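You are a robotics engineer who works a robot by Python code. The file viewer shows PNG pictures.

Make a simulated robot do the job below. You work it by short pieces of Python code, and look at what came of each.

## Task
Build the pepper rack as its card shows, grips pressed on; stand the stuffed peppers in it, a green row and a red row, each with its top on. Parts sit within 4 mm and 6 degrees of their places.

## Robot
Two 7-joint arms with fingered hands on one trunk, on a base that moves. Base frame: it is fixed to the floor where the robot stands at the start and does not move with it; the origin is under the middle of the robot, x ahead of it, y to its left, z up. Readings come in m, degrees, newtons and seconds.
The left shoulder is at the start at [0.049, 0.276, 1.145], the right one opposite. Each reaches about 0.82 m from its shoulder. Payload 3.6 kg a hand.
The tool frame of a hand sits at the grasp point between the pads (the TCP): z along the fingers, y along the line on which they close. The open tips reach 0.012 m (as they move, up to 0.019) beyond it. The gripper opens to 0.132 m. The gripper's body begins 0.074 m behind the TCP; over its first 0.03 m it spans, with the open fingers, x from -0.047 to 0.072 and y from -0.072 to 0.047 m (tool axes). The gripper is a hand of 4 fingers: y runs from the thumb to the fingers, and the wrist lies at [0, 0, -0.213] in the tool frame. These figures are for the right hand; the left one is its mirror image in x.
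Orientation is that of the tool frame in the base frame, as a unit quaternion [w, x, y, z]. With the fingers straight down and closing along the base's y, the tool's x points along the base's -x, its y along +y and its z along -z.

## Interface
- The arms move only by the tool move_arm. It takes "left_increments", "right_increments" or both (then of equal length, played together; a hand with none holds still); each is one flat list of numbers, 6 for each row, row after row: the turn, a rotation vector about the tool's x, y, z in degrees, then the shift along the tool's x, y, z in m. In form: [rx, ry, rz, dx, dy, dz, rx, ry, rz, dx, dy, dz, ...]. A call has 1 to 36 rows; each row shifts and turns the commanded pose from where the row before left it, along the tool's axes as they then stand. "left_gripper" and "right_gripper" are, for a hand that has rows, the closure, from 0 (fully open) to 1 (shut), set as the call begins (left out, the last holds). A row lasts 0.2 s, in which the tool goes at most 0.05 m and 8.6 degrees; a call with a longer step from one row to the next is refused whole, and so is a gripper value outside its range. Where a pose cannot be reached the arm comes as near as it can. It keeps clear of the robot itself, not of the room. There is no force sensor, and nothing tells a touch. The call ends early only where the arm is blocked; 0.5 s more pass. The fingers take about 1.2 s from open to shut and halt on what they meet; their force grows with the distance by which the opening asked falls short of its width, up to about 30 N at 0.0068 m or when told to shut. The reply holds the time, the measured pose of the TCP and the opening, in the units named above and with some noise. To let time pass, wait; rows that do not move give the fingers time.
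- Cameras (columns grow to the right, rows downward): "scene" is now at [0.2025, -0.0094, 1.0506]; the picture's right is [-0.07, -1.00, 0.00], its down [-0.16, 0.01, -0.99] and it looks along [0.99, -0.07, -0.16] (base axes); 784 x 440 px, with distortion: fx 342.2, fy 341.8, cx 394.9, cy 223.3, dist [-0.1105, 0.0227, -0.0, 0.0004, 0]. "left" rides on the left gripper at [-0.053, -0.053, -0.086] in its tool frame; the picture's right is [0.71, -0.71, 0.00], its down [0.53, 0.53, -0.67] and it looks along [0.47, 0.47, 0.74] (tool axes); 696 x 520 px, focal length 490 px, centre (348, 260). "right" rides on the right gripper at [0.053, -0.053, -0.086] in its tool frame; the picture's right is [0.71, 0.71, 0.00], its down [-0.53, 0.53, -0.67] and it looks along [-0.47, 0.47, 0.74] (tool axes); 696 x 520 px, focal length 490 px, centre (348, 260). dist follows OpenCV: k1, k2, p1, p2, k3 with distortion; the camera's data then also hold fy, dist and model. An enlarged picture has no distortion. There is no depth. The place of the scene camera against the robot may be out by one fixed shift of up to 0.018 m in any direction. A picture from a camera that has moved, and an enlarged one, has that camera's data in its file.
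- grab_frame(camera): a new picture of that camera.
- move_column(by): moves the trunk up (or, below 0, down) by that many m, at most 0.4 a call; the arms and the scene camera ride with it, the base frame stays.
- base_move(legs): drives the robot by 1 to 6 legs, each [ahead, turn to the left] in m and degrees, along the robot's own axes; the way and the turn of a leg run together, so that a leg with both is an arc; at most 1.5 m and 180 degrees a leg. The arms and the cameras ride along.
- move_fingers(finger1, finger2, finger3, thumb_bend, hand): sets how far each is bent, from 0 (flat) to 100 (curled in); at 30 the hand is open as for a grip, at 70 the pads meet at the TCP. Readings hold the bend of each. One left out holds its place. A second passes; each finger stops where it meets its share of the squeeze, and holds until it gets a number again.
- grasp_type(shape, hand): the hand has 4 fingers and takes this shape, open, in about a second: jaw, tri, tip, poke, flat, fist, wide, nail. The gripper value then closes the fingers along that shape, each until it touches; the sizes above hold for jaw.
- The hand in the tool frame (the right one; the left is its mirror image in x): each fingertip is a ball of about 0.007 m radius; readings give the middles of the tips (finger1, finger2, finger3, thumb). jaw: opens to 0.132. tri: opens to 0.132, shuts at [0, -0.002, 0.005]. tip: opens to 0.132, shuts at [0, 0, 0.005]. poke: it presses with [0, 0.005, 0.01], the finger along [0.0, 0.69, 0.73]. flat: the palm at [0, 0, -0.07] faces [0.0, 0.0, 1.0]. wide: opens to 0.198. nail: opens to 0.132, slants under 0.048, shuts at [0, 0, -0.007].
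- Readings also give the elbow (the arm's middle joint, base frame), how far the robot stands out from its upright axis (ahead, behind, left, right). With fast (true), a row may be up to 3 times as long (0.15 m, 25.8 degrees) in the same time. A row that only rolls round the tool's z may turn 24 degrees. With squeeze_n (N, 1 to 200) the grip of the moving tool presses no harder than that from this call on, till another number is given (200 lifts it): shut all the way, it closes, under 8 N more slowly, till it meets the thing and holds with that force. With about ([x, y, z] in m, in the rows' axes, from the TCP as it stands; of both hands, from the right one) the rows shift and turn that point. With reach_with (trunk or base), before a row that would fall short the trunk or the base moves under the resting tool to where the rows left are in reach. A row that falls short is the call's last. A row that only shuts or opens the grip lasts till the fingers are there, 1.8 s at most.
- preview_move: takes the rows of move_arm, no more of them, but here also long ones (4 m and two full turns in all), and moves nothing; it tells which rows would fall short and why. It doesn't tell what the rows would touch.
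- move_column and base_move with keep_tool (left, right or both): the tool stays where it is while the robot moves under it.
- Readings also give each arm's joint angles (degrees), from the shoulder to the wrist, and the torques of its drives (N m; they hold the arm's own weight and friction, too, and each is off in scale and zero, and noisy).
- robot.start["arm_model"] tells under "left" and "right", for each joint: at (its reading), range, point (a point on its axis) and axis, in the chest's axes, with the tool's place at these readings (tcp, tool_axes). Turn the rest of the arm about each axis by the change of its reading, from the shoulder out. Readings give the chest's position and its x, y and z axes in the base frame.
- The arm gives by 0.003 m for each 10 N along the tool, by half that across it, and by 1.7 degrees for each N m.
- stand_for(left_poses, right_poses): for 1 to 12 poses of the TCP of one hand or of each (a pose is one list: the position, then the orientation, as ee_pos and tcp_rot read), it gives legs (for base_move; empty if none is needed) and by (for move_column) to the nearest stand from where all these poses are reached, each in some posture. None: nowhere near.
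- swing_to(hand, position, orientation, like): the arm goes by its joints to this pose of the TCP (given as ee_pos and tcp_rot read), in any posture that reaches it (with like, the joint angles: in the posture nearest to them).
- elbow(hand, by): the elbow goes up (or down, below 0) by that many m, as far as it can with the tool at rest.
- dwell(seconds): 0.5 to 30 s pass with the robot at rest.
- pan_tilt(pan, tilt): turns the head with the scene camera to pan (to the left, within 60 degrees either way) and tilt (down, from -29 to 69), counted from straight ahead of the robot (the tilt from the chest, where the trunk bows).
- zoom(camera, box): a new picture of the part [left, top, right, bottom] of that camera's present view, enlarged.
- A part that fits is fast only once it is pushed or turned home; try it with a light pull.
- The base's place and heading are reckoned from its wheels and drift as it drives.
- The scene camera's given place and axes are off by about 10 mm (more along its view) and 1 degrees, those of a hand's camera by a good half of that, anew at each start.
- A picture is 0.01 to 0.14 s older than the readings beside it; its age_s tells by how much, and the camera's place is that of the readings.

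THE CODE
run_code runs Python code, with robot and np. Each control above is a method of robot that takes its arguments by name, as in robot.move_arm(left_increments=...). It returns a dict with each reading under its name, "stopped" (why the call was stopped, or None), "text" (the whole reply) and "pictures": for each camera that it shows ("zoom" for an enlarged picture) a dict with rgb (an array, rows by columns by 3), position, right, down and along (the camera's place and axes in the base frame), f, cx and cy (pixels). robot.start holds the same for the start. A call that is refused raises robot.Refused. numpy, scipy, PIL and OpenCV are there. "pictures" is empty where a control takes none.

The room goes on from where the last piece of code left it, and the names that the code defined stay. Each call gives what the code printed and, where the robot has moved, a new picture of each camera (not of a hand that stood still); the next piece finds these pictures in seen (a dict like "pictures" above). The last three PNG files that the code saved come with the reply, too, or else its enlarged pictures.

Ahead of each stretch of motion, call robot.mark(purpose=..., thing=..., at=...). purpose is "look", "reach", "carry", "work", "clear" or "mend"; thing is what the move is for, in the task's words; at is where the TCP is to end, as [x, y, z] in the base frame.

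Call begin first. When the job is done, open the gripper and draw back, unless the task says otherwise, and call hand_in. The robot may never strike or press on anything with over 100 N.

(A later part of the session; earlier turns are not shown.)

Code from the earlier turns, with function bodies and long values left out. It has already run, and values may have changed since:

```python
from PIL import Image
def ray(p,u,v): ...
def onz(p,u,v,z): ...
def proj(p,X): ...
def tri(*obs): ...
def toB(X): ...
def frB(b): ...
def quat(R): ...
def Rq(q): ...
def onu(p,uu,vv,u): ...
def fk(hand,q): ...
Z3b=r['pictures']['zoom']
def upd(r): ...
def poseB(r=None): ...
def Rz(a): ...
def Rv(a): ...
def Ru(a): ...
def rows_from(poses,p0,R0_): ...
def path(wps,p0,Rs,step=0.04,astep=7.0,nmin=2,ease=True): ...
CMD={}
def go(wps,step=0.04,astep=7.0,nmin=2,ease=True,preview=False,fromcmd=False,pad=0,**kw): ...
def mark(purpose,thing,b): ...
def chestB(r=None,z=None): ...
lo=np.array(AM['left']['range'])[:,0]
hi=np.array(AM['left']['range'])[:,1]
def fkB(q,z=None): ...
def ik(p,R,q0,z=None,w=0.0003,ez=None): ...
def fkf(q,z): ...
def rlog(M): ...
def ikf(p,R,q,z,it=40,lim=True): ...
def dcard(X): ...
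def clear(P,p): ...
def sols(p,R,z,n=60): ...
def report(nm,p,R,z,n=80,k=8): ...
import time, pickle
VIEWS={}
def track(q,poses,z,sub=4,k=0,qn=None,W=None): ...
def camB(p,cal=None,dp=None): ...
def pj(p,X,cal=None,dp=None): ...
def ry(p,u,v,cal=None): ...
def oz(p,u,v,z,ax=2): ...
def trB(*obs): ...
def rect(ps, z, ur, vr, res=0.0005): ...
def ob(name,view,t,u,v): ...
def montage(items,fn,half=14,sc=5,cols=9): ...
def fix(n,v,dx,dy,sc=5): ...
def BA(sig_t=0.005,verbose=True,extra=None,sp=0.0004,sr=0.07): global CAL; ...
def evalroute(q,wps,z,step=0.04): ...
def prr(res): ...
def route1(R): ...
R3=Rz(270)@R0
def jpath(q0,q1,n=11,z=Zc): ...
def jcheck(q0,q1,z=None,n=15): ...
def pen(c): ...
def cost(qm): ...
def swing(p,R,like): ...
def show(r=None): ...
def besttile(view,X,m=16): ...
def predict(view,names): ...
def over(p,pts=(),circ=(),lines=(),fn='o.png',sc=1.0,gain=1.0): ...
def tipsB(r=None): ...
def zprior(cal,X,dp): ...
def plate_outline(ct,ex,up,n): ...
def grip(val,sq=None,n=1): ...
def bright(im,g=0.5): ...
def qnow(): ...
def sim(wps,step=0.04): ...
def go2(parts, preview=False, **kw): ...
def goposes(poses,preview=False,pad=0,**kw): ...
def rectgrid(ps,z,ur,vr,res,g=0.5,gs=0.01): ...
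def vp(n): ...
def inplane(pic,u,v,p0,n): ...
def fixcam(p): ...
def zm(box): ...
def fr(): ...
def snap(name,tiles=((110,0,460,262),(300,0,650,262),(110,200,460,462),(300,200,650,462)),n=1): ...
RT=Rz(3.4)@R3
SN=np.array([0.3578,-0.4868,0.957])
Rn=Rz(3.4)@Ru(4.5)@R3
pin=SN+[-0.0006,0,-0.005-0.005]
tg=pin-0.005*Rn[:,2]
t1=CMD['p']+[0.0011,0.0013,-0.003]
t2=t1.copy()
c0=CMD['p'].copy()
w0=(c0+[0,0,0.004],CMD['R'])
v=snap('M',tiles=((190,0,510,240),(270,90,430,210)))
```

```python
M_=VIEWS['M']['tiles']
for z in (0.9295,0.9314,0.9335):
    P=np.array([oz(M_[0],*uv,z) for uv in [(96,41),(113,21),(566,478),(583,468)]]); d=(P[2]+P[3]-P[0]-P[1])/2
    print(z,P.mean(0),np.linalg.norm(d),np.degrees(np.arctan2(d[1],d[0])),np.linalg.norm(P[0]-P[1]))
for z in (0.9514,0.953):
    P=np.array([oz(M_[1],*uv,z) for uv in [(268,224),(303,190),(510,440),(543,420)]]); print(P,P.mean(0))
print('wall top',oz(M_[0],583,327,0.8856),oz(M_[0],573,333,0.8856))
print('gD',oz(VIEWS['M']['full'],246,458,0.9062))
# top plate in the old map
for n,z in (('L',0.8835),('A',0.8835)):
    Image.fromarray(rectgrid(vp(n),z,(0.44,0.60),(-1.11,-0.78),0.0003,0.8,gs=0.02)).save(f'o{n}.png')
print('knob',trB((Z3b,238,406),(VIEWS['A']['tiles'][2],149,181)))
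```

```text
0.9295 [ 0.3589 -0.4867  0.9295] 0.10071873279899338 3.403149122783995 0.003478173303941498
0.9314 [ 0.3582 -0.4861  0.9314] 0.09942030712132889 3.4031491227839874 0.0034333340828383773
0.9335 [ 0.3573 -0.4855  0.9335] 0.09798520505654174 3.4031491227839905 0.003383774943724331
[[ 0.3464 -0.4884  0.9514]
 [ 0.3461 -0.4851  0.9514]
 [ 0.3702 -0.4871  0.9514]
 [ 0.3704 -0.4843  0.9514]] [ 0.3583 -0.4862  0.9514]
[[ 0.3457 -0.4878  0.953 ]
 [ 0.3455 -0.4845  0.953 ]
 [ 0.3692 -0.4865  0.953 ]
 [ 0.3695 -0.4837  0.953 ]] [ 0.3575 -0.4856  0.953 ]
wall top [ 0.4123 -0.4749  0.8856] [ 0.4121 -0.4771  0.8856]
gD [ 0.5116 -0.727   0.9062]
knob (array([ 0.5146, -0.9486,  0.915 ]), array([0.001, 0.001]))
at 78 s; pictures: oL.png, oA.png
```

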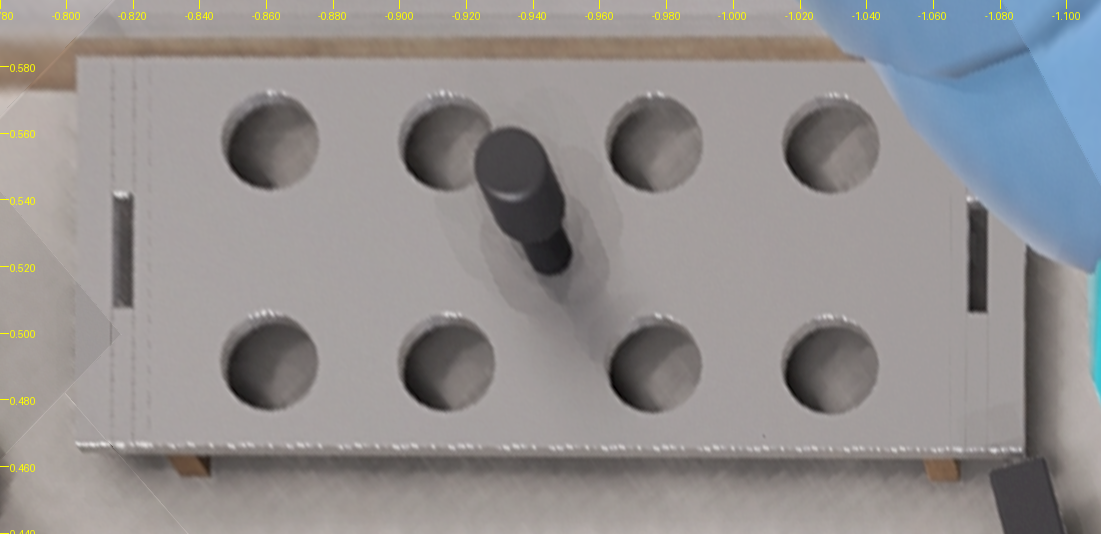

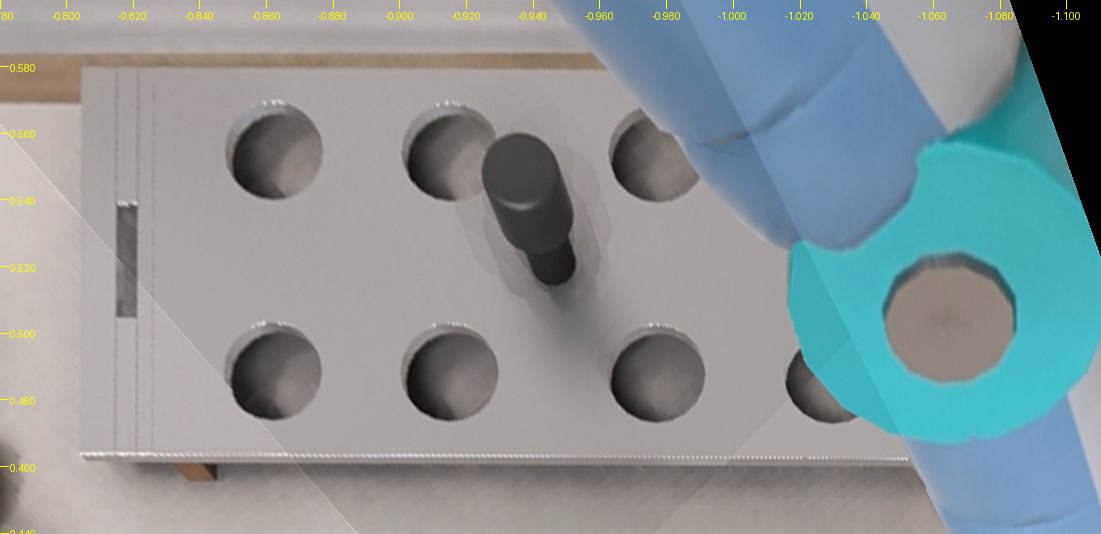

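```python
Zc=1.2715
KN=np.array([0.521,-0.9335,0.909]); RACK=np.array([0.3507,-0.359,0.0])
t0=time.time(); out=[]
for q1 in (-60,-50,-40,-25):
  for q2 in (95,110,125,140):
    q,e,P=ikf(KN+[0,0,0.05],R3,[q1,q2,-55-q1,65,-30,45,125],Zc)
    if e>2e-4: continue
    res=evalroute(q,[(KN,R3),[(KN+[0,0,0.08],R3),((0.51,-0.62,1.0),Rz(1)@R3),(RACK+[0,0,0.99],RT)],(RACK+[0,0,0.955],RT)],Zc)
    print(q.round(0),'jpath',{k:np.round(v,3) for k,v in jcheck(qnow(),q).items()}); prr(res)
print(time.time()-t0)
```

```text
[-10.  91. -12.  72. -82.  70. 156.] jpath {'sink': np.float64(0.055), 'dev': np.float64(0.15), 'tilt': np.float64(44.97), 'zmin': np.float64(0.904), 'umax': np.float64(0.521), 'umin': np.float64(0.308), 'cl': array([0.078, 0.034, 0.062])}
     [ -5.  84. -17.  68. -87.  68. 155.] mar 16 dq 3 err 0.0 clr [0.065 0.034 0.215] elb [ 0.38 -0.7   1.23]
     [ -66.    6.   86.   99. -115.  103.   92.] mar 0 dq 25 err 0.0 clr [-0.026  0.034  0.139] elb [ 0.07 -0.39  1.15]
     [ -63.    4.   83.   97. -118.   99.   90.] mar 0 dq 2 err 0.0 clr [-0.047  0.204  0.29 ] elb [ 0.07 -0.4   1.14]
[ -9.  92. -15.  72. -80.  68. 156.] jpath {'sink': np.float64(0.054), 'dev': np.float64(0.145), 'tilt': np.float64(43.792), 'zmin': np.float64(0.905), 'umax': np.float64(0.521), 'umin': np.float64(0.314), 'cl': array([0.079, 0.034, 0.062])}
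     [ -4.  85. -19.  68. -86.  66. 155.] mar 16 dq 4 err 0.0 clr [0.067 0.034 0.21 ] elb [ 0.38 -0.71  1.24]
     [ -66.    6.   86.   99. -115.  103.   92.] mar 0 dq 31 err 0.0 clr [-0.026  0.034  0.129] elb [ 0.07 -0.39  1.15]
     [ -63.    4.   83.   97. -118.   99.   90.] mar 0 dq 2 err 0.0 clr [-0.047  0.204  0.29 ] elb [ 0.07 -0.4   1.14]
[ -9.  93. -16.  72. -79.  68. 156.] jpath {'sink': np.float64(0.054), 'dev': np.float64(0.143), 'tilt': np.float64(43.397), 'zmin': np.float64(0.905), 'umax': np.float64(0.521), 'umin': np.float64(0.315), 'cl': array([0.08 , 0.034, 0.062])}
     [ -4.  85. -20.  68. -85.  66. 155.] mar 16 dq 4 err 0.0 clr [0.067 0.034 0.208] elb [ 0.38 -0.71  1.24]
     [ -66.    6.   86.   99. -115.  103.   92.] mar 0 dq 29 err 0.0 clr [-0.026  0.034  0.134] elb [ 0.07 -0.39  1.15]
     [ -63.    4.   83.   97. -118.   99.   90.] mar 0 dq 2 err 0.0 clr [-0.047  0.204  0.29 ] elb [ 0.07 -0.4   1.14]
[ -0.  98. -33.  73. -71.  61. 154.] jpath {'sink': np.float64(0.051), 'dev': np.float64(0.119), 'tilt': np.float64(38.277), 'zmin': np.float64(0.908), 'umax': np.float64(0.521), 'umin': np.float64(0.336), 'cl': array([0.085, 0.034, 0.062])}
     [  3.  91. -35.  69. -76.  60. 154.] mar 18 dq 4 err 0.0 clr [0.075 0.034 0.184] elb [ 0.39 -0.72  1.26]
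     [ -17.   94. -147.   98.   88.   73.   -9.] mar 0 dq 23 err 0.0 clr [0.08  0.034 0.039] elb [ 0.38 -0.63  1.29]
     [ -16.   90. -145.   96.   92.   70.   -9.] mar 0 dq 2 err 0.0 clr [0.077 0.174 0.198] elb [ 0.38 -0.63  1.27]
[ -6.  95. -22.  73. -75.  65. 155.] jpath {'sink': np.float64(0.053), 'dev': np.float64(0.132), 'tilt': np.float64(41.113), 'zmin': np.float64(0.906), 'umax': np.float64(0.521), 'umin': np.float64(0.325), 'cl': array([0.082, 0.034, 0.062])}
     [ -2.  88. -26.  68. -81.  63. 155.] mar 17 dq 4 err 0.0 clr [0.071 0.034 0.198] elb [ 0.38 -0.71  1.25]
     [ -17.   94. -147.   98.   88.   73.   -9.] mar 0 dq 19 err 0.0 clr [0.077 0.034 0.039] elb [ 0.38 -0.63  1.29]
     [ -16.   90. -145.   96.   92.   70.   -9.] mar 0 dq 2 err 0.0 clr [0.077 0.174 0.198] elb [ 0.38 -0.63  1.27]
0.9180715084075928
at 78 s; pictures: none, as the robot has not moved
```

```python
def selfmotion(p,R,q,z,n=25,d=6):
    out=[]
    for sg in (1,-1):
        qq=np.array(q,float); prev=None
        for i in range(n):
            _,_,_,J=fkf(qq,z); N=np.linalg.svd(J)[2][-1]
            if prev is None: N=N*np.sign(N[0]+1e-9)*sg
            elif N@prev<0: N=-N
            prev=N; q2,e,P=ikf(p,R,qq+N*d,z,lim=False)
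            if e>2e-4 or (q2<lo).any() or (q2>hi).any(): break
            qq=q2; out.append((sg*(i+1),qq.copy()))
    out.append((0,np.array(q,float))); out.sort(key=lambda x:x[0]); return [x[1] for x in out]
q,e,P=ikf(KN+[0,0,0.05],R3,[0,98,-33,73,-71,61,154],Zc)
for q in selfmotion(KN+[0,0,0.05],R3,q,Zc,n=8,d=14)[7:]:
    print('start',q.round(0))
    for zc,um in ((0.99,0.52),(1.03,0.52),(0.99,0.47)):
        res=evalroute(q,[(KN,R3),[(KN+[0,0,zc-0.909],R3),((um,-0.62,zc),Rz(1)@R3),(RACK+[0,0,0.99],RT)]],Zc); prr(res[1:])
```

```text
start [ -6.  95. -22.  73. -75.  65. 155.]
     [ -17.   94. -147.   98.   88.   73.   -9.] mar 0 dq 19 err 0.0 clr [0.077 0.034 0.047] elb [ 0.38 -0.63  1.29]
     [ -17.   94. -147.   98.   88.   73.   -9.] mar 0 dq 29 err 0.0 clr [0.077 0.034 0.03 ] elb [ 0.38 -0.63  1.29]
     [ -17.   94. -147.   98.   88.   73.   -9.] mar 0 dq 31 err 0.0 clr [0.077 0.034 0.034] elb [ 0.38 -0.63  1.29]
start [ -0.  98. -33.  73. -70.  61. 154.]
     [ -17.   94. -147.   98.   88.   73.   -9.] mar 0 dq 14 err 0.0 clr [0.08  0.034 0.047] elb [ 0.38 -0.63  1.29]
     [ -17.   94. -147.   98.   88.   73.   -9.] mar 0 dq 34 err 0.0 clr [0.08  0.034 0.03 ] elb [ 0.38 -0.63  1.29]
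     [ -17.   94. -147.   98.   88.   73.   -9.] mar 0 dq 41 err 0.0 clr [0.08  0.034 0.034] elb [ 0.38 -0.63  1.29]
start [  7. 100. -44.  73. -67.  59. 153.]
     [ -17.   94. -147.   98.   88.   73.   -9.] mar 0 dq 19 err 0.0 clr [0.083 0.034 0.047] elb [ 0.38 -0.63  1.29]
     [ -17.   94. -147.   98.   88.   73.   -9.] mar 0 dq 34 err 0.0 clr [0.083 0.034 0.031] elb [ 0.38 -0.63  1.29]
     [ -17.   94. -147.   98.   88.   73.   -9.] mar 0 dq 46 err 0.0 clr [0.083 0.034 0.035] elb [ 0.38 -0.63  1.29]
start [ 15. 101. -54.  74. -64.  57. 152.]
     [ -17.   94. -147.   98.   88.   73.   -9.] mar 0 dq 21 err 0.0 clr [0.083 0.034 0.048] elb [ 0.38 -0.63  1.29]
     [  30.  147. -147.  113.   -4.   22.   59.] mar 0 dq 10 err 0.104 clr [0.085 0.034 0.033] elb [ 0.26 -0.59  1.49]
     [ -17.   94. -147.   98.   88.   73.   -9.] mar 0 dq 46 err 0.0 clr [0.083 0.034 0.036] elb [ 0.38 -0.63  1.29]
start [ 24. 102. -65.  74. -62.  56. 151.]
     [ -17.   94. -147.   98.   88.   73.   -9.] mar 0 dq 33 err 0.0 clr [0.083 0.034 0.049] elb [ 0.38 -0.63  1.29]
     [  30.  147. -147.  113.   -4.   22.   59.] mar 0 dq 10 err 0.104 clr [0.087 0.034 0.037] elb [ 0.26 -0.59  1.49]
     [  30.  147. -147.  113.   -4.   22.   59.] mar 0 dq 11 err 0.104 clr [0.087 0.034 0.038] elb [ 0.26 -0.59  1.49]
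start [ 33. 103. -76.  74. -60.  54. 151.]
     [ -17.   94. -147.   98.   88.   73.   -9.] mar 0 dq 41 err 0.0 clr [0.083 0.034 0.052] elb [ 0.38 -0.63  1.29]
     [  30.  147. -147.  113.   -4.   22.   59.] mar 0 dq 9 err 0.104 clr [0.09  0.034 0.041] elb [ 0.26 -0.59  1.49]
     [  30.  147. -147.  113.   -4.   22.   59.] mar 0 dq 10 err 0.104 clr [0.09  0.034 0.042] elb [ 0.26 -0.59  1.49]
start [ 42. 103. -86.  75. -59.  53. 150.]
     [  30.  147. -147.  113.   -4.   22.   59.] mar 0 dq 10 err 0.104 clr [0.092 0.034 0.056] elb [ 0.26 -0.59  1.49]
     [  30.  147. -147.  113.   -4.   22.   59.] mar 0 dq 10 err 0.104 clr [0.092 0.034 0.049] elb [ 0.26 -0.59  1.49]
     [  30.  147. -147.  113.   -4.   22.   59.] mar 0 dq 14 err 0.104 clr [0.092 0.034 0.047] elb [ 0.26 -0.59  1.49]
start [ 51. 103. -97.  75. -57.  52. 149.]
     [  30.  147. -147.  113.   -4.   22.   59.] mar 0 dq 9 err 0.104 clr [0.095 0.034 0.057] elb [ 0.26 -0.59  1.49]
     [  30.  147. -147.  113.   -4.   22.   59.] mar 0 dq 10 err 0.104 clr [0.095 0.034 0.057] elb [ 0.26 -0.59  1.49]
     [  30.  147. -147.  113.   -4.   22.   59.] mar 0 dq 14 err 0.104 clr [0.095 0.034 0.055] elb [ 0.26 -0.59  1.49]
start [  60.  103. -107.   74.  -55.   51.  148.]
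     [  30.  147. -147.  113.   -4.   22.   59.] mar 0 dq 9 err 0.104 clr [0.098 0.034 0.057] elb [ 0.26 -0.59  1.49]
     [  30.  147. -147.  113.   -4.   22.   59.] mar 0 dq 10 err 0.104 clr [0.098 0.034 0.057] elb [ 0.26 -0.59  1.49]
     [  30.  147. -147.  113.   -4.   22.   59.] mar 0 dq 14 err 0.104 clr [0.098 0.034 0.057] elb [ 0.26 -0.59  1.49]
start [  69.  102. -118.   74.  -53.   50.  147.]
     [  30.  147. -147.  113.   -4.   22.   59.] mar 0 dq 9 err 0.104 clr [0.101 0.034 0.057] elb [ 0.26 -0.59  1.49]
     [  30.  147. -147.  113.   -4.   22.   59.] mar 0 dq 10 err 0.104 clr [0.101 0.034 0.057] elb [ 0.26 -0.59  1.49]
     [  30.  147. -147.  113.   -4.   22.   59.] mar 0 dq 14 err 0.104 clr [0.101 0.034 0.057] elb [ 0.26 -0.59  1.49]
at 78 s; pictures: none, as the robot has not moved
```

```python
def jcheck2(q0,q1,pts=None,n=11,z=None):
    z=Zc if z is None else z
    c=jcheck(q0,q1,z,n)
    if pts is not None:
        W=[]
        for s in np.linspace(0,1,n):
            p,R,_,_=fkf(np.array(q0)+(np.array(q1)-np.array(q0))*s,z); W.append(p+np.array(pts)@R.T)
        W=np.array(W); c['ozmin']=W[...,2].min(); c['oumax']=W[...,0].max(); c['W']=W
    return c
def fmt(c): return {k:np.round(v,3).tolist() for k,v in c.items() if k!='W'}
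HAND=[(0.082,0,0.012),(-0.082,0,0.012),(0,0.082,0.012),(0,-0.082,0.012)]
print('OUT')
for tgt in [(0.50,-0.91,1.0),(0.50,-0.91,1.03),(0.515,-0.925,1.02)]:
    q,e,P=ikf(np.array(tgt),R3,[0,98,-33,73,-71,61,154],Zc)
    cand=selfmotion(np.array(tgt),R3,q,Zc,n=8,d=12)
    q2,e,P=ikf(np.array(tgt),R3,[-40,115,-10,80,-55,55,140],Zc)
    if e<2e-4: cand+=selfmotion(np.array(tgt),R3,q2,Zc,n=4,d=12)
    cs=[(jcheck2(qnow(),q,HAND),q) for q in cand]; cs.sort(key=lambda x:x[0]['tilt']+500*max(0,x[0]['sink']-0.03))
    for c,q in cs[:3]: print(tgt,q.round(0),fmt(c))
PL=[(a,b,0.03) for a in (-0.06,0.06) for b in (-0.143,0.143)]
print('BACK')
qs=evalroute(ikf(KN,R3,[3,91,-35,69,-76,60,154],Zc)[0],[(KN+[-0.01,0.01,0.10],R3)],Zc)[0][0]; print(qs.round(0))
for tgt in [(0.49,-0.78,1.01),(0.49,-0.70,1.01),(0.48,-0.60,1.01)]:
    q,e,P=ikf(np.array(tgt),R3,[-35,126,-60,93,20,35,80],Zc)
    cand=selfmotion(np.array(tgt),R3,q,Zc,n=6,d=12)
    for q in cand[::2]:
        c=jcheck2(qs,q,PL); res=evalroute(q,[(RACK+[0,0,0.99],RT)],Zc); print(tgt,q.round(0),fmt(c)); prr(res)
```

```text
OUT
(0.5, -0.91, 1.0) [-57. 137. -20.  81.   1.  39. 118.] {'sink': 0.009, 'dev': 0.041, 'tilt': 8.399, 'zmin': 0.983, 'umax': 0.501, 'umin': 0.363, 'cl': [0.104, 0.04, 0.053], 'ozmin': 0.962, 'oumax': 0.582}
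(0.5, -0.91, 1.0) [-54. 134. -18.  82.  -9.  40. 124.] {'sink': 0.018, 'dev': 0.033, 'tilt': 11.375, 'zmin': 0.974, 'umax': 0.5, 'umin': 0.363, 'cl': [0.104, 0.042, 0.056], 'ozmin': 0.948, 'oumax': 0.582}
(0.5, -0.91, 1.0) [-53. 133. -18.  82. -12.  40. 127.] {'sink': 0.022, 'dev': 0.031, 'tilt': 12.694, 'zmin': 0.97, 'umax': 0.5, 'umin': 0.363, 'cl': [0.104, 0.043, 0.058], 'ozmin': 0.942, 'oumax': 0.582}
(0.5, -0.91, 1.03) [-56. 145. -30.  83.  17.  43. 107.] {'sink': 0.0, 'dev': 0.061, 'tilt': 5.874, 'zmin': 0.992, 'umax': 0.511, 'umin': 0.363, 'cl': [0.104, 0.037, 0.043], 'ozmin': 0.978, 'oumax': 0.592}
(0.5, -0.91, 1.03) [-52. 142. -29.  83.   8.  43. 113.] {'sink': 0.002, 'dev': 0.048, 'tilt': 7.624, 'zmin': 0.99, 'umax': 0.503, 'umin': 0.363, 'cl': [0.104, 0.038, 0.045], 'ozmin': 0.972, 'oumax': 0.585}
(0.5, -0.91, 1.03) [-49. 139. -27.  83.   0.  42. 118.] {'sink': 0.006, 'dev': 0.039, 'tilt': 9.733, 'zmin': 0.986, 'umax': 0.5, 'umin': 0.363, 'cl': [0.104, 0.04, 0.047], 'ozmin': 0.966, 'oumax': 0.582}
(0.515, -0.925, 1.02) [-53. 130. -13.  76. -19.  47. 131.] {'sink': 0.024, 'dev': 0.037, 'tilt': 15.611, 'zmin': 0.968, 'umax': 0.515, 'umin': 0.363, 'cl': [0.104, 0.03, 0.061], 'ozmin': 0.938, 'oumax': 0.597}
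(0.515, -0.925, 1.02) [-50. 126. -10.  76. -28.  48. 136.] {'sink': 0.033, 'dev': 0.046, 'tilt': 19.277, 'zmin': 0.959, 'umax': 0.515, 'umin': 0.363, 'cl': [0.104, 0.034, 0.062], 'ozmin': 0.923, 'oumax': 0.597}
(0.515, -0.925, 1.02) [-47. 122.  -7.  76. -37.  51. 141.] {'sink': 0.041, 'dev': 0.061, 'tilt': 23.24, 'zmin': 0.951, 'umax': 0.515, 'umin': 0.363, 'cl': [0.104, 0.037, 0.062], 'ozmin': 0.91, 'oumax': 0.597}
BACK
[ -8. 110. -32.  80. -59.  58. 153.]
(0.49, -0.78, 1.01) [-60. 147. -48.  98.  50.  41.  66.] {'sink': 0.005, 'dev': 0.043, 'tilt': 14.706, 'zmin': 1.004, 'umax': 0.511, 'umin': 0.455, 'cl': [0.097, 0.042, 0.049], 'ozmin': 0.959, 'oumax': 0.571}
     [ -51.  100. -103.   99.   81.   62.   -8.] mar 0 dq 8 err 0.0 clr [0.098 0.071 0.045] elb [ 0.37 -0.62  1.33]
(0.49, -0.78, 1.01) [-48. 141. -50.  99.  34.  35.  77.] {'sink': 0.009, 'dev': 0.038, 'tilt': 11.78, 'zmin': 1.0, 'umax': 0.511, 'umin': 0.462, 'cl': [0.097, 0.044, 0.046], 'ozmin': 0.954, 'oumax': 0.571}
     [ -28.   97. -131.   99.   84.   68.   -9.] mar 6 dq 10 err 0.0 clr [0.089 0.071 0.031] elb [ 0.38 -0.63  1.31]
(0.49, -0.78, 1.01) [-37. 137. -53.  99.  18.  32.  89.] {'sink': 0.012, 'dev': 0.033, 'tilt': 9.176, 'zmin': 0.997, 'umax': 0.511, 'umin': 0.47, 'cl': [0.097, 0.044, 0.04], 'ozmin': 0.954, 'oumax': 0.571}
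     [ -17.   94. -147.   98.   88.   73.   -9.] mar 0 dq 15 err 0.0 clr [0.083 0.071 0.026] elb [ 0.38 -0.63  1.29]
(0.49, -0.78, 1.01) [-25. 134. -59. 100.   2.  31. 101.] {'sink': 0.013, 'dev': 0.027, 'tilt': 6.72, 'zmin': 0.996, 'umax': 0.511, 'umin': 0.476, 'cl': [0.097, 0.044, 0.034], 'ozmin': 0.956, 'oumax': 0.571}
     [ -17.   94. -147.   98.   88.   73.   -9.] mar 0 dq 24 err 0.0 clr [0.083 0.071 0.025] elb [ 0.38 -0.63  1.29]
(0.49, -0.78, 1.01) [-12. 131. -66. 100. -13.  31. 112.] {'sink': 0.012, 'dev': 0.021, 'tilt': 4.412, 'zmin': 0.997, 'umax': 0.511, 'umin': 0.483, 'cl': [0.097, 0.044, 0.032], 'ozmin': 0.961, 'oumax': 0.571}
     [ -17.   94. -147.   98.   88.   73.   -9.] mar 0 dq 43 err 0.0 clr [0.083 0.071 0.025] elb [ 0.38 -0.63  1.29]
(0.49, -0.78, 1.01) [  2. 130. -74. 101. -26.  33. 122.] {'sink': 0.009, 'dev': 0.014, 'tilt': 2.365, 'zmin': 1.0, 'umax': 0.511, 'umin': 0.49, 'cl': [0.097, 0.044, 0.034], 'ozmin': 0.966, 'oumax': 0.571}
     [  30.  147. -147.  113.   -4.   22.   59.] mar 0 dq 10 err 0.104 clr [0.103 0.071 0.027] elb [ 0.26 -0.59  1.49]
(0.49, -0.7, 1.01) [-59. 141. -57. 102.  56.  42.  51.] {'sink': 0.023, 'dev': 0.064, 'tilt': 19.322, 'zmin': 0.986, 'umax': 0.511, 'umin': 0.44, 'cl': [0.097, 0.042, 0.054], 'ozmin': 0.933, 'oumax': 0.571}
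     [-59. 100. -94.  99.  80.  60.  -8.] mar 6 dq 8 err 0.0 clr [0.102 0.072 0.056] elb [ 0.37 -0.61  1.34]
(0.49, -0.7, 1.01) [-44. 137. -63. 102.  42.  36.  59.] {'sink': 0.027, 'dev': 0.058, 'tilt': 16.04, 'zmin': 0.982, 'umax': 0.511, 'umin': 0.45, 'cl': [0.097, 0.044, 0.045], 'ozmin': 0.93, 'oumax': 0.571}
     [ -40.   99. -116.   99.   82.   64.   -8.] mar 10 dq 9 err 0.0 clr [0.094 0.072 0.039] elb [ 0.37 -0.62  1.32]
(0.49, -0.7, 1.01) [-30. 134. -70. 103.  28.  32.  70.] {'sink': 0.027, 'dev': 0.05, 'tilt': 13.016, 'zmin': 0.982, 'umax': 0.511, 'umin': 0.46, 'cl': [0.097, 0.044, 0.035], 'ozmin': 0.933, 'oumax': 0.571}
     [ -19.   95. -143.   98.   87.   71.   -9.] mar 4 dq 10 err 0.0 clr [0.084 0.072 0.03 ] elb [ 0.38 -0.63  1.29]
(0.49, -0.7, 1.01) [-16. 133. -78. 103.  14.  30.  80.] {'sink': 0.026, 'dev': 0.042, 'tilt': 10.056, 'zmin': 0.983, 'umax': 0.511, 'umin': 0.47, 'cl': [0.097, 0.044, 0.03], 'ozmin': 0.939, 'oumax': 0.571}
     [ -17.   94. -147.   98.   88.   73.   -9.] mar 0 dq 21 err 0.0 clr [0.083 0.072 0.027] elb [ 0.38 -0.63  1.29]
(0.49, -0.7, 1.01) [ -3. 132. -86. 103.  -1.  29.  91.] {'sink': 0.022, 'dev': 0.031, 'tilt': 7.091, 'zmin': 0.987, 'umax': 0.511, 'umin': 0.48, 'cl': [0.097, 0.044, 0.028], 'ozmin': 0.949, 'oumax': 0.571}
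     [ -17.   94. -147.   98.   88.   73.   -9.] mar 0 dq 34 err 0.0 clr [0.083 0.072 0.027] elb [ 0.38 -0.63  1.29]
(0.49, -0.7, 1.01) [ 11. 132. -94. 103. -15.  30. 102.] {'sink': 0.015, 'dev': 0.019, 'tilt': 4.206, 'zmin': 0.994, 'umax': 0.511, 'umin': 0.49, 'cl': [0.097, 0.044, 0.03], 'ozmin': 0.958, 'oumax': 0.571}
     [  30.  147. -147.  113.   -4.   22.   59.] mar 0 dq 9 err 0.104 clr [0.103 0.072 0.029] elb [ 0.26 -0.59  1.49]
(0.48, -0.6, 1.01) [-64. 133. -65. 102.  65.  48.  32.] {'sink': 0.044, 'dev': 0.088, 'tilt': 26.086, 'zmin': 0.965, 'umax': 0.511, 'umin': 0.418, 'cl': [0.097, 0.04, 0.069], 'ozmin': 0.905, 'oumax': 0.571}
     [-66. 100. -86.  99.  79.  59.  -7.] mar 0 dq 7 err 0.0 clr [0.105 0.084 0.073] elb [ 0.37 -0.61  1.35]
(0.48, -0.6, 1.01) [-46. 130. -76. 103.  56.  42.  36.] {'sink': 0.047, 'dev': 0.082, 'tilt': 22.892, 'zmin': 0.962, 'umax': 0.511, 'umin': 0.429, 'cl': [0.097, 0.041, 0.054], 'ozmin': 0.902, 'oumax': 0.571}
     [ -53.  100. -101.   99.   81.   62.   -8.] mar 13 dq 9 err 0.0 clr [0.099 0.084 0.055] elb [ 0.37 -0.62  1.34]
(0.48, -0.6, 1.01) [-29. 130. -87. 103.  46.  37.  42.] {'sink': 0.047, 'dev': 0.073, 'tilt': 19.675, 'zmin': 0.962, 'umax': 0.511, 'umin': 0.441, 'cl': [0.097, 0.041, 0.042], 'ozmin': 0.905, 'oumax': 0.571}
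     [ -35.   98. -122.   99.   83.   66.   -8.] mar 17 dq 10 err 0.0 clr [0.092 0.084 0.043] elb [ 0.38 -0.62  1.32]
(0.48, -0.6, 1.01) [-13. 130. -98. 103.  35.  34.  50.] {'sink': 0.043, 'dev': 0.061, 'tilt': 16.23, 'zmin': 0.966, 'umax': 0.511, 'umin': 0.455, 'cl': [0.097, 0.04, 0.034], 'ozmin': 0.913, 'oumax': 0.571}
     [ -17.   94. -147.   98.   88.   73.   -9.] mar 0 dq 11 err 0.0 clr [0.083 0.084 0.035] elb [ 0.38 -0.63  1.29]
(0.48, -0.6, 1.01) [   2.  131. -107.  103.   22.   31.   59.] {'sink': 0.036, 'dev': 0.046, 'tilt': 12.468, 'zmin': 0.973, 'umax': 0.511, 'umin': 0.47, 'cl': [0.097, 0.039, 0.031], 'ozmin': 0.926, 'oumax': 0.571}
     [ -17.   94. -147.   98.   88.   73.   -9.] mar 0 dq 24 err 0.0 clr [0.083 0.084 0.031] elb [ 0.38 -0.63  1.29]
(0.48, -0.6, 1.01) [  16.  133. -115.  102.    8.   30.   70.] {'sink': 0.026, 'dev': 0.029, 'tilt': 8.462, 'zmin': 0.983, 'umax': 0.511, 'umin': 0.48, 'cl': [0.097, 0.036, 0.031], 'ozmin': 0.944, 'oumax': 0.571}
     [ -17.   94. -147.   98.   88.   73.   -9.] mar 0 dq 27 err 0.0 clr [0.083 0.084 0.032] elb [ 0.38 -0.63  1.29]
at 78 s; pictures: none, as the robot has not moved
```

```python
for tgt,q0 in [((0.50,-0.91,1.0),[-57,137,-20,81,1,39,118]),((0.50,-0.91,1.0),[-50,131,-17,82,-18,41,130]),((0.505,-0.91,0.98),[-55,130,-15,80,-15,38,128]),((0.505,-0.91,0.98),[-45,125,-15,80,-30,40,135])]:
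    q,e,P=ikf(np.array(tgt),R3,q0,Zc); print(tgt,q.round(0),e,fmt(jcheck2(qnow(),q,HAND)))
    res=evalroute(q,[(KN+[0,0,0.04],R3),(KN,R3),(KN+[0,0,0.04],R3),[((0.505,-0.90,0.99),R3),((0.50,-0.62,1.0),Rz(1)@R3),(RACK+[0,0,0.99],RT)],(RACK+[0,0,0.955],RT)],Zc,step=0.02); prr(res)
```

```text
(0.5, -0.91, 1.0) [-57. 137. -20.  81.   1.  39. 118.] 9.721019883526547e-05 {'sink': 0.009, 'dev': 0.041, 'tilt': 8.395, 'zmin': 0.983, 'umax': 0.501, 'umin': 0.363, 'cl': [0.104, 0.04, 0.053], 'ozmin': 0.962, 'oumax': 0.582}
     [-66. 131.  -5.  74. -20.  33. 134.] mar 0 dq 15 err 0.064 clr [0.11  0.038 0.075] elb [ 0.36 -0.75  1.38]
     [-66. 131.  -7.  81. -20.  25. 135.] mar 0 dq 3 err 0.087 clr [0.11  0.038 0.096] elb [ 0.36 -0.76  1.38]
     [-66. 131.  -5.  74. -20.  33. 134.] mar 0 dq 3 err 0.085 clr [0.11  0.038 0.096] elb [ 0.36 -0.75  1.38]
     [ -17.   94. -147.   98.   88.   73.   -9.] mar 0 dq 13 err 0.052 clr [0.083 0.039 0.035] elb [ 0.38 -0.63  1.29]
     [ -16.   90. -145.   96.   92.   70.   -9.] mar 0 dq 2 err 0.0 clr [0.077 0.174 0.192] elb [ 0.38 -0.63  1.27]
(0.5, -0.91, 1.0) [-51. 130. -17.  82. -18.  41. 130.] 3.766529205229882e-07 {'sink': 0.027, 'dev': 0.032, 'tilt': 14.751, 'zmin': 0.965, 'umax': 0.5, 'umin': 0.363, 'cl': [0.104, 0.045, 0.061], 'ozmin': 0.933, 'oumax': 0.582}
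     [-66. 134. -10.  76.  -8.  32. 126.] mar 0 dq 10 err 0.06 clr [0.111 0.037 0.075] elb [ 0.35 -0.77  1.38]
     [-66. 131.  -8.  82. -15.  25. 131.] mar 0 dq 5 err 0.079 clr [0.11  0.039 0.093] elb [ 0.35 -0.76  1.38]
     [-66. 132.  -7.  74. -15.  33. 131.] mar 0 dq 3 err 0.077 clr [0.11  0.037 0.095] elb [ 0.35 -0.76  1.38]
     [ -17.   94. -147.   98.   88.   73.   -9.] mar 0 dq 13 err 0.055 clr [0.083 0.039 0.035] elb [ 0.38 -0.63  1.29]
     [ -16.   90. -145.   96.   92.   70.   -9.] mar 0 dq 2 err 0.0 clr [0.077 0.174 0.192] elb [ 0.38 -0.63  1.27]
(0.505, -0.91, 0.98) [-61. 130.  -9.  79. -15.  39. 128.] 3.97614728627802e-06 {'sink': 0.019, 'dev': 0.03, 'tilt': 13.05, 'zmin': 0.961, 'umax': 0.505, 'umin': 0.363, 'cl': [0.104, 0.04, 0.062], 'ozmin': 0.932, 'oumax': 0.587}
     [-66. 134. -10.  77.  -7.  33. 125.] mar 0 dq 8 err 0.057 clr [0.111 0.038 0.087] elb [ 0.35 -0.77  1.38]
     [-66. 131.  -7.  83. -14.  26. 129.] mar 0 dq 5 err 0.08 clr [0.11  0.038 0.094] elb [ 0.35 -0.77  1.38]
     [-66. 132.  -8.  75. -14.  32. 130.] mar 0 dq 3 err 0.075 clr [0.11  0.037 0.094] elb [ 0.35 -0.76  1.38]
     [ -17.   94. -147.   98.   88.   73.   -9.] mar 0 dq 13 err 0.055 clr [0.083 0.038 0.035] elb [ 0.38 -0.63  1.29]
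     [ -16.   90. -145.   96.   92.   70.   -9.] mar 0 dq 2 err 0.0 clr [0.077 0.174 0.192] elb [ 0.38 -0.63  1.27]
(0.505, -0.91, 0.98) [-59. 124.  -3.  79. -31.  42. 138.] 3.551138789602881e-08 {'sink': 0.035, 'dev': 0.042, 'tilt': 19.085, 'zmin': 0.945, 'umax': 0.505, 'umin': 0.363, 'cl': [0.104, 0.046, 0.062], 'ozmin': 0.908, 'oumax': 0.587}
     [-66. 123.   6.  74. -40.  37. 146.] mar 0 dq 10 err 0.068 clr [0.11  0.037 0.087] elb [ 0.34 -0.8   1.39]
     [-66. 123.   2.  81. -40.  30. 147.] mar 0 dq 3 err 0.071 clr [0.112 0.038 0.087] elb [ 0.34 -0.79  1.39]
     [-66. 121.   9.  75. -45.  39. 148.] mar 0 dq 5 err 0.083 clr [0.112 0.036 0.087] elb [ 0.34 -0.8   1.39]
     [ -17.   94. -147.   98.   88.   73.   -9.] mar 0 dq 21 err 0.057 clr [0.083 0.038 0.035] elb [ 0.38 -0.63  1.29]
     [ -16.   90. -145.   96.   92.   70.   -9.] mar 0 dq 2 err 0.0 clr [0.077 0.174 0.192] elb [ 0.38 -0.63  1.27]
at 78 s; pictures: none, as the robot has not moved
```

```python
tg=np.array([0.50,-0.905,1.0])
q,e,P=ikf(tg,R3,[-53,135,-21,82,-4,39,120],Zc); print(q.round(0),e,fmt(jcheck2(qnow(),q,HAND)))
mark('reach','top plate of the rack',KN)
r=swing(tg,R3,q)
v=snap('N',tiles=((110,0,460,262),(200,30,440,210),(110,170,460,432),(300,0,650,262)))
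Image.fromarray(rectgrid(vp('N'),0.8835,(0.44,0.60),(-1.10,-0.78),0.0003,0.8,gs=0.02)).save('o1.png')
```

```text
[-55. 135. -21.  82.  -4.  39. 121.] 2.6956106985765437e-07 {'sink': 0.014, 'dev': 0.035, 'tilt': 10.055, 'zmin': 0.978, 'umax': 0.5, 'umin': 0.363, 'cl': [0.104, 0.042, 0.054], 'ozmin': 0.953, 'oumax': 0.582}
t 80.8 stopped None | tcp [ 0.5    -0.9061  0.9992] rot vs R3 [0.02 0.11 0.09] open 0.1249 jaw
  q [-54.6, 136.2, -21.8, 82.2, -2.1, 39.5, 119.1] elbow [ 0.3205 -0.8078  1.4198] chest [-0.2105 -0.6845  1.2707] bend [32.0, 32.0, 32.0, 32.0]
  tips [[-0.0694, 0.0003, 0.0051], [-0.0002, 0.0692, 0.0048], [0.0705, 0.0, 0.0054], [-0.0004, -0.0692, 0.0046]] tau [6.07, 5.68, 0.23, -3.9, 0.15, -0.04, 0.08]
  err [ 0.     -0.0011 -0.0008] [0.02 0.11 0.09] dq [ 0.1  0.8 -1.2 -0.2  2.2  0.5 -1.5]
at 81 s; pictures: scene, left, o1.png
```

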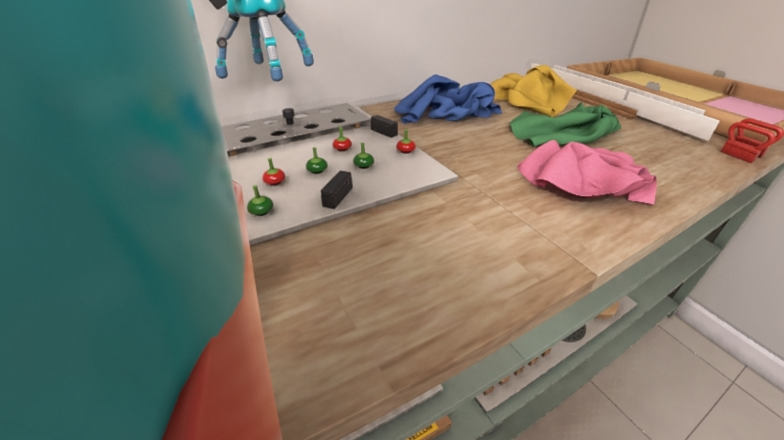

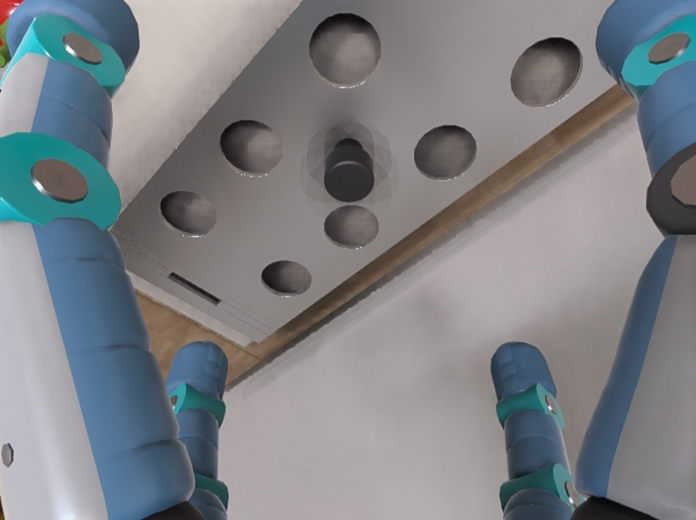

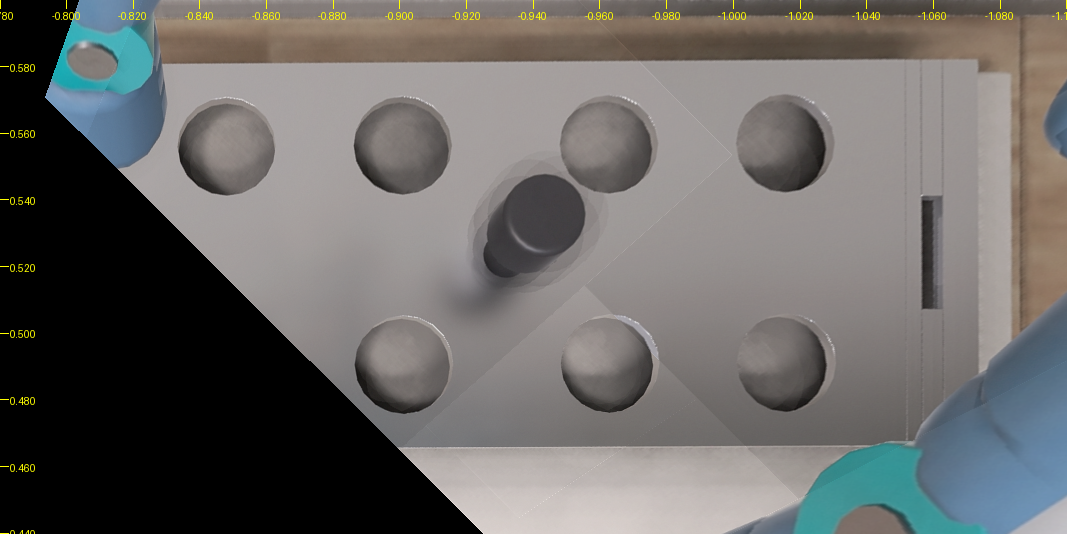

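```python
KN=np.array([0.5238,-0.932,0.9085]); Rk=Rz(0.25)@R3
tg=KN+[-0.003,0.003,0.06]
q,e,P=ikf(tg,Rk,[0,98,-33,73,-71,61,154],Zc)
for qq in selfmotion(tg,Rk,q,Zc,n=6,d=12)[::2]:
    c=jcheck2(qnow(),qq,HAND); print(qq.round(0),fmt(c))
    res=evalroute(qq,[(KN,Rk),(KN+[-0.008,0.008,0.075],Rk)],Zc,step=0.02); prr(res)
    print('    back',fmt(jcheck2(res[-1][0],qnow(),PL)))
print('from here to the rack')
prr(evalroute(qnow(),[[((0.495,-0.65,1.0),Rz(1)@R3),(RACK+[0,0,0.99],RT)],(RACK+[0,0,0.955],RT)],Zc))
prr(evalroute(qnow(),[[((0.45,-0.65,0.99),Rz(1)@R3),(RACK+[0,0,0.99],RT)],(RACK+[0,0,0.955],RT)],Zc))
```

```text
[ -13.   76.   13.   74. -102.   87.  156.] {'sink': 0.0, 'dev': 0.025, 'tilt': 9.973, 'zmin': 0.969, 'umax': 0.521, 'umin': 0.477, 'cl': [0.057, 0.033, 0.065], 'ozmin': 0.957, 'oumax': 0.603}
     [  -7.   71.    6.   67. -107.   82.  153.] mar 16 dq 2 err 0.0 clr [0.045 0.031 0.264] elb [ 0.37 -0.69  1.17]
     [ -16.   78.   16.   77. -101.   88.  158.] mar 14 dq 3 err 0.0 clr [0.047 0.032 0.254] elb [ 0.38 -0.67  1.21]
    back {'sink': 0.0, 'dev': 0.035, 'tilt': 11.172, 'zmin': 0.983, 'umax': 0.516, 'umin': 0.467, 'cl': [0.06, 0.039, 0.065], 'ozmin': 0.953, 'oumax': 0.576}
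[-15.  87.   1.  73. -89.  76. 157.] {'sink': 0.0, 'dev': 0.012, 'tilt': 7.326, 'zmin': 0.969, 'umax': 0.521, 'umin': 0.49, 'cl': [0.073, 0.032, 0.065], 'ozmin': 0.957, 'oumax': 0.603}
     [ -7.  79.  -7.  67. -95.  73. 155.] mar 15 dq 2 err 0.0 clr [0.058 0.031 0.227] elb [ 0.38 -0.7   1.21]
     [-21.  89.   5.  76. -86.  75. 159.] mar 13 dq 4 err 0.0 clr [0.06  0.032 0.208] elb [ 0.39 -0.68  1.27]
    back {'sink': 0.0, 'dev': 0.021, 'tilt': 8.209, 'zmin': 0.983, 'umax': 0.516, 'umin': 0.48, 'cl': [0.078, 0.039, 0.065], 'ozmin': 0.953, 'oumax': 0.576}
[-12.  95. -15.  74. -76.  67. 156.] {'sink': 0.0, 'dev': 0.009, 'tilt': 4.597, 'zmin': 0.969, 'umax': 0.521, 'umin': 0.501, 'cl': [0.083, 0.028, 0.063], 'ozmin': 0.957, 'oumax': 0.603}
     [ -4.  86. -21.  67. -85.  66. 155.] mar 16 dq 2 err 0.0 clr [0.067 0.031 0.192] elb [ 0.38 -0.71  1.24]
     [-19.  99. -11.  77. -72.  64. 156.] mar 15 dq 4 err 0.0 clr [0.07  0.032 0.162] elb [ 0.38 -0.69  1.31]
    back {'sink': 0.0, 'dev': 0.007, 'tilt': 4.758, 'zmin': 0.983, 'umax': 0.516, 'umin': 0.497, 'cl': [0.088, 0.036, 0.063], 'ozmin': 0.953, 'oumax': 0.576}
[ -2. 100. -32.  74. -68.  61. 154.] {'sink': 0.0, 'dev': 0.026, 'tilt': 2.673, 'zmin': 0.969, 'umax': 0.524, 'umin': 0.501, 'cl': [0.088, 0.023, 0.061], 'ozmin': 0.956, 'oumax': 0.606}
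     [  3.  90. -35.  68. -76.  60. 154.] mar 18 dq 3 err 0.0 clr [0.075 0.031 0.169] elb [ 0.39 -0.72  1.26]
     [ -5. 105. -32.  77. -64.  59. 154.] mar 17 dq 4 err 0.0 clr [0.078 0.032 0.14 ] elb [ 0.38 -0.71  1.33]
    back {'sink': 0.0, 'dev': 0.021, 'tilt': 2.461, 'zmin': 0.983, 'umax': 0.517, 'umin': 0.501, 'cl': [0.093, 0.03, 0.06], 'ozmin': 0.953, 'oumax': 0.578}
[ 12. 103. -51.  75. -63.  57. 152.] {'sink': 0.0, 'dev': 0.043, 'tilt': 2.275, 'zmin': 0.969, 'umax': 0.534, 'umin': 0.501, 'cl': [0.091, 0.017, 0.056], 'ozmin': 0.957, 'oumax': 0.616}
     [ 13.  94. -52.  68. -68.  55. 152.] mar 20 dq 2 err 0.0 clr [0.08  0.031 0.155] elb [ 0.38 -0.73  1.28]
     [ 11. 106. -51.  78. -61.  57. 153.] mar 19 dq 3 err 0.0 clr [0.082 0.032 0.132] elb [ 0.38 -0.72  1.34]
    back {'sink': 0.0, 'dev': 0.039, 'tilt': 1.944, 'zmin': 0.983, 'umax': 0.527, 'umin': 0.501, 'cl': [0.095, 0.024, 0.055], 'ozmin': 0.953, 'oumax': 0.594}
[ 27. 104. -69.  76. -61.  55. 151.] {'sink': 0.0, 'dev': 0.059, 'tilt': 3.09, 'zmin': 0.969, 'umax': 0.544, 'umin': 0.501, 'cl': [0.094, 0.011, 0.053], 'ozmin': 0.956, 'oumax': 0.626}
     [ 25.  96. -70.  69. -62.  51. 150.] mar 21 dq 2 err 0.0 clr [0.084 0.031 0.146] elb [ 0.38 -0.74  1.29]
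     [ 27. 107. -69.  79. -60.  55. 152.] mar 20 dq 3 err 0.0 clr [0.086 0.032 0.127] elb [ 0.38 -0.72  1.35]
    back {'sink': 0.0, 'dev': 0.055, 'tilt': 2.654, 'zmin': 0.983, 'umax': 0.537, 'umin': 0.501, 'cl': [0.097, 0.018, 0.051], 'ozmin': 0.953, 'oumax': 0.609}
[ 43. 105. -87.  76. -59.  54. 150.] {'sink': 0.0, 'dev': 0.074, 'tilt': 4.189, 'zmin': 0.969, 'umax': 0.553, 'umin': 0.501, 'cl': [0.098, 0.004, 0.05], 'ozmin': 0.956, 'oumax': 0.634}
     [ 39.  96. -89.  69. -56.  48. 147.] mar 22 dq 2 err 0.0 clr [0.089 0.031 0.139] elb [ 0.38 -0.76  1.3 ]
     [ 44. 107. -86.  79. -59.  54. 151.] mar 21 dq 3 err 0.0 clr [0.09  0.032 0.123] elb [ 0.38 -0.72  1.35]
    back {'sink': 0.0, 'dev': 0.071, 'tilt': 3.719, 'zmin': 0.983, 'umax': 0.546, 'umin': 0.501, 'cl': [0.1, 0.01, 0.048], 'ozmin': 0.953, 'oumax': 0.623}
from here to the rack
     [ -17.   94. -147.   98.   88.   73.   -9.] mar 0 dq 12 err 0.0 clr [0.083 0.054 0.035] elb [ 0.38 -0.63  1.29]
     [ -16.   90. -145.   96.   92.   70.   -9.] mar 0 dq 2 err 0.0 clr [0.077 0.174 0.198] elb [ 0.38 -0.63  1.27]
     [ -17.   94. -147.   98.   88.   73.   -9.] mar 0 dq 20 err 0.0 clr [0.083 0.056 0.029] elb [ 0.38 -0.63  1.29]
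     [ -16.   90. -145.   96.   92.   70.   -9.] mar 0 dq 2 err 0.0 clr [0.077 0.174 0.198] elb [ 0.38 -0.63  1.27]
at 81 s; pictures: none, as the robot has not moved
```

```python
q,e,P=ikf(tg,Rk,[-12,95,-15,74,-76,67,156],Zc)
r=swing(tg,Rk,q)
v=snap('O',tiles=((200,30,500,255),))
Image.fromarray(rectgrid(vp('O'),0.8835,(0.44,0.60),(-1.10,-0.78),0.0003,0.8,gs=0.02)).save('o1.png')
```

```text
t 83.0 stopped None | tcp [ 0.5202 -0.9278  0.9691] rot vs R3 [0.04 0.22 0.33] open 0.1249 jaw
  q [-11.6, 96.5, -16.6, 73.5, -74.2, 65.7, 155.3] elbow [ 0.384  -0.7009  1.2941] chest [-0.2109 -0.6847  1.271 ] bend [32.0, 32.0, 32.0, 32.0]
  tips [[-0.0694, 0.0003, 0.0051], [-0.0002, 0.0692, 0.0048], [0.0705, 0.0, 0.0054], [-0.0004, -0.0692, 0.0046]] tau [4.22, 14.03, 4.65, -1.62, 0.19, -0.16, 0.01]
  err [-0.0006  0.0012  0.0006] [0.04 0.23 0.08] dq [ 0.4  1.2 -1.8 -0.2  2.1 -0.7 -0.8]
at 83 s; pictures: scene, left, o1.png
```

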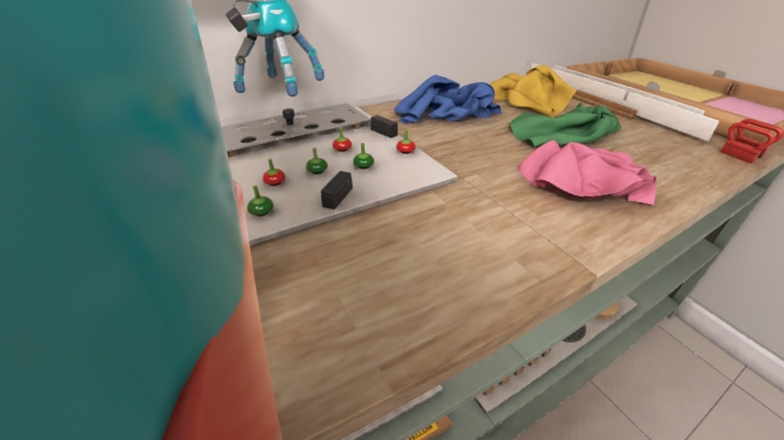

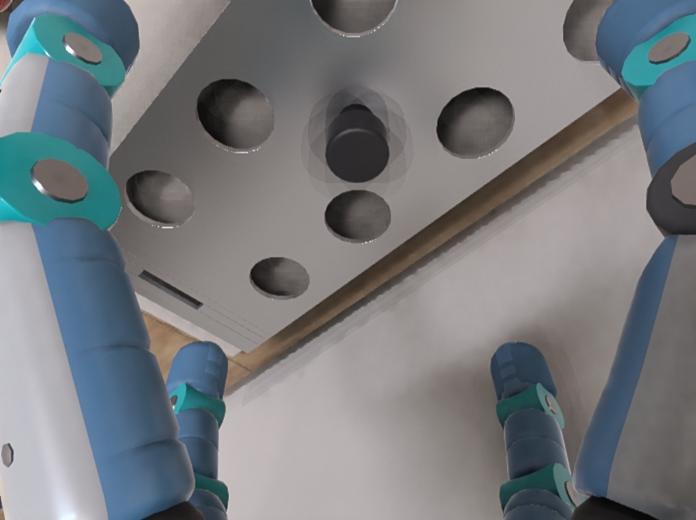

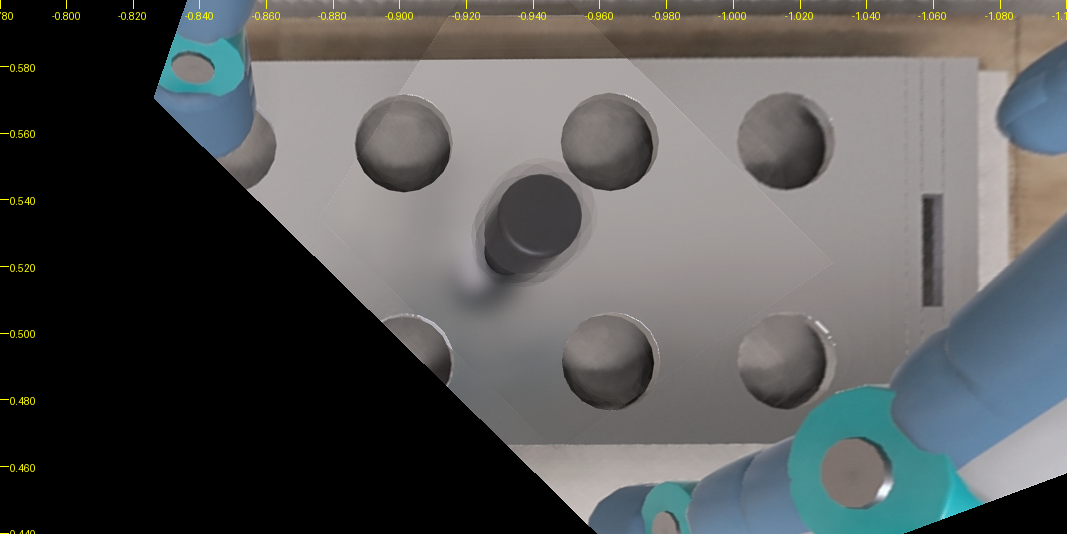

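```python
def gv(w): return float(np.clip(1-w/0.132,0,1))
KN=np.array([0.5243,-0.9323,0.9085])
r=go2([([(KN+[0,0,0.03],Rk)],0.012,4),([(KN,Rk)],0.008,4)],left_gripper=gv(0.048),squeeze_n=200)
if abs(poseB()[0][2]-CMD['p'][2])<0.003: r=grip(gv(0.012))
```

```text
t 84.9 stopped None | tcp [ 0.5238 -0.9332  0.9071] rot vs R3 [0.13 0.09 0.33] open 0.0467 jaw
  q [-2.7, 86.4, -22.8, 66.6, -82.6, 65.3, 153.9] elbow [ 0.3828 -0.71    1.24  ] chest [-0.2107 -0.6846  1.271 ] bend [60.0, 60.0, 60.0, 55.0]
  tips [[-0.0242, -0.0002, 0.0041], [-0.0003, 0.0249, 0.0037], [0.0235, 0.0005, 0.0024], [-0.0003, -0.0294, 0.0039]] tau [4.94, 14.02, 4.6, -0.82, 0.1, -0.08, 0.09]
  err [-0.0005 -0.0009 -0.0014] [0.13 0.09 0.08]
t 86.5 stopped None | tcp [ 0.5242 -0.9335  0.9065] rot vs R3 [0.09 0.45 0.44] open 0.0216 jaw
  q [-2.8, 86.3, -22.8, 66.6, -82.5, 65.2, 153.8] elbow [ 0.3828 -0.71    1.24  ] chest [-0.2104 -0.6847  1.2709] bend [65.0, 66.0, 67.0, 64.0]
  tips [[-0.015, 0.0006, 0.0033], [-0.0004, 0.0143, 0.0041], [0.0145, 0.0003, 0.0037], [-0.0002, -0.0144, 0.004]] tau [5.52, 16.63, 5.86, -1.87, 0.02, 0.05, 0.0]
at 87 s; pictures: scene, left
```

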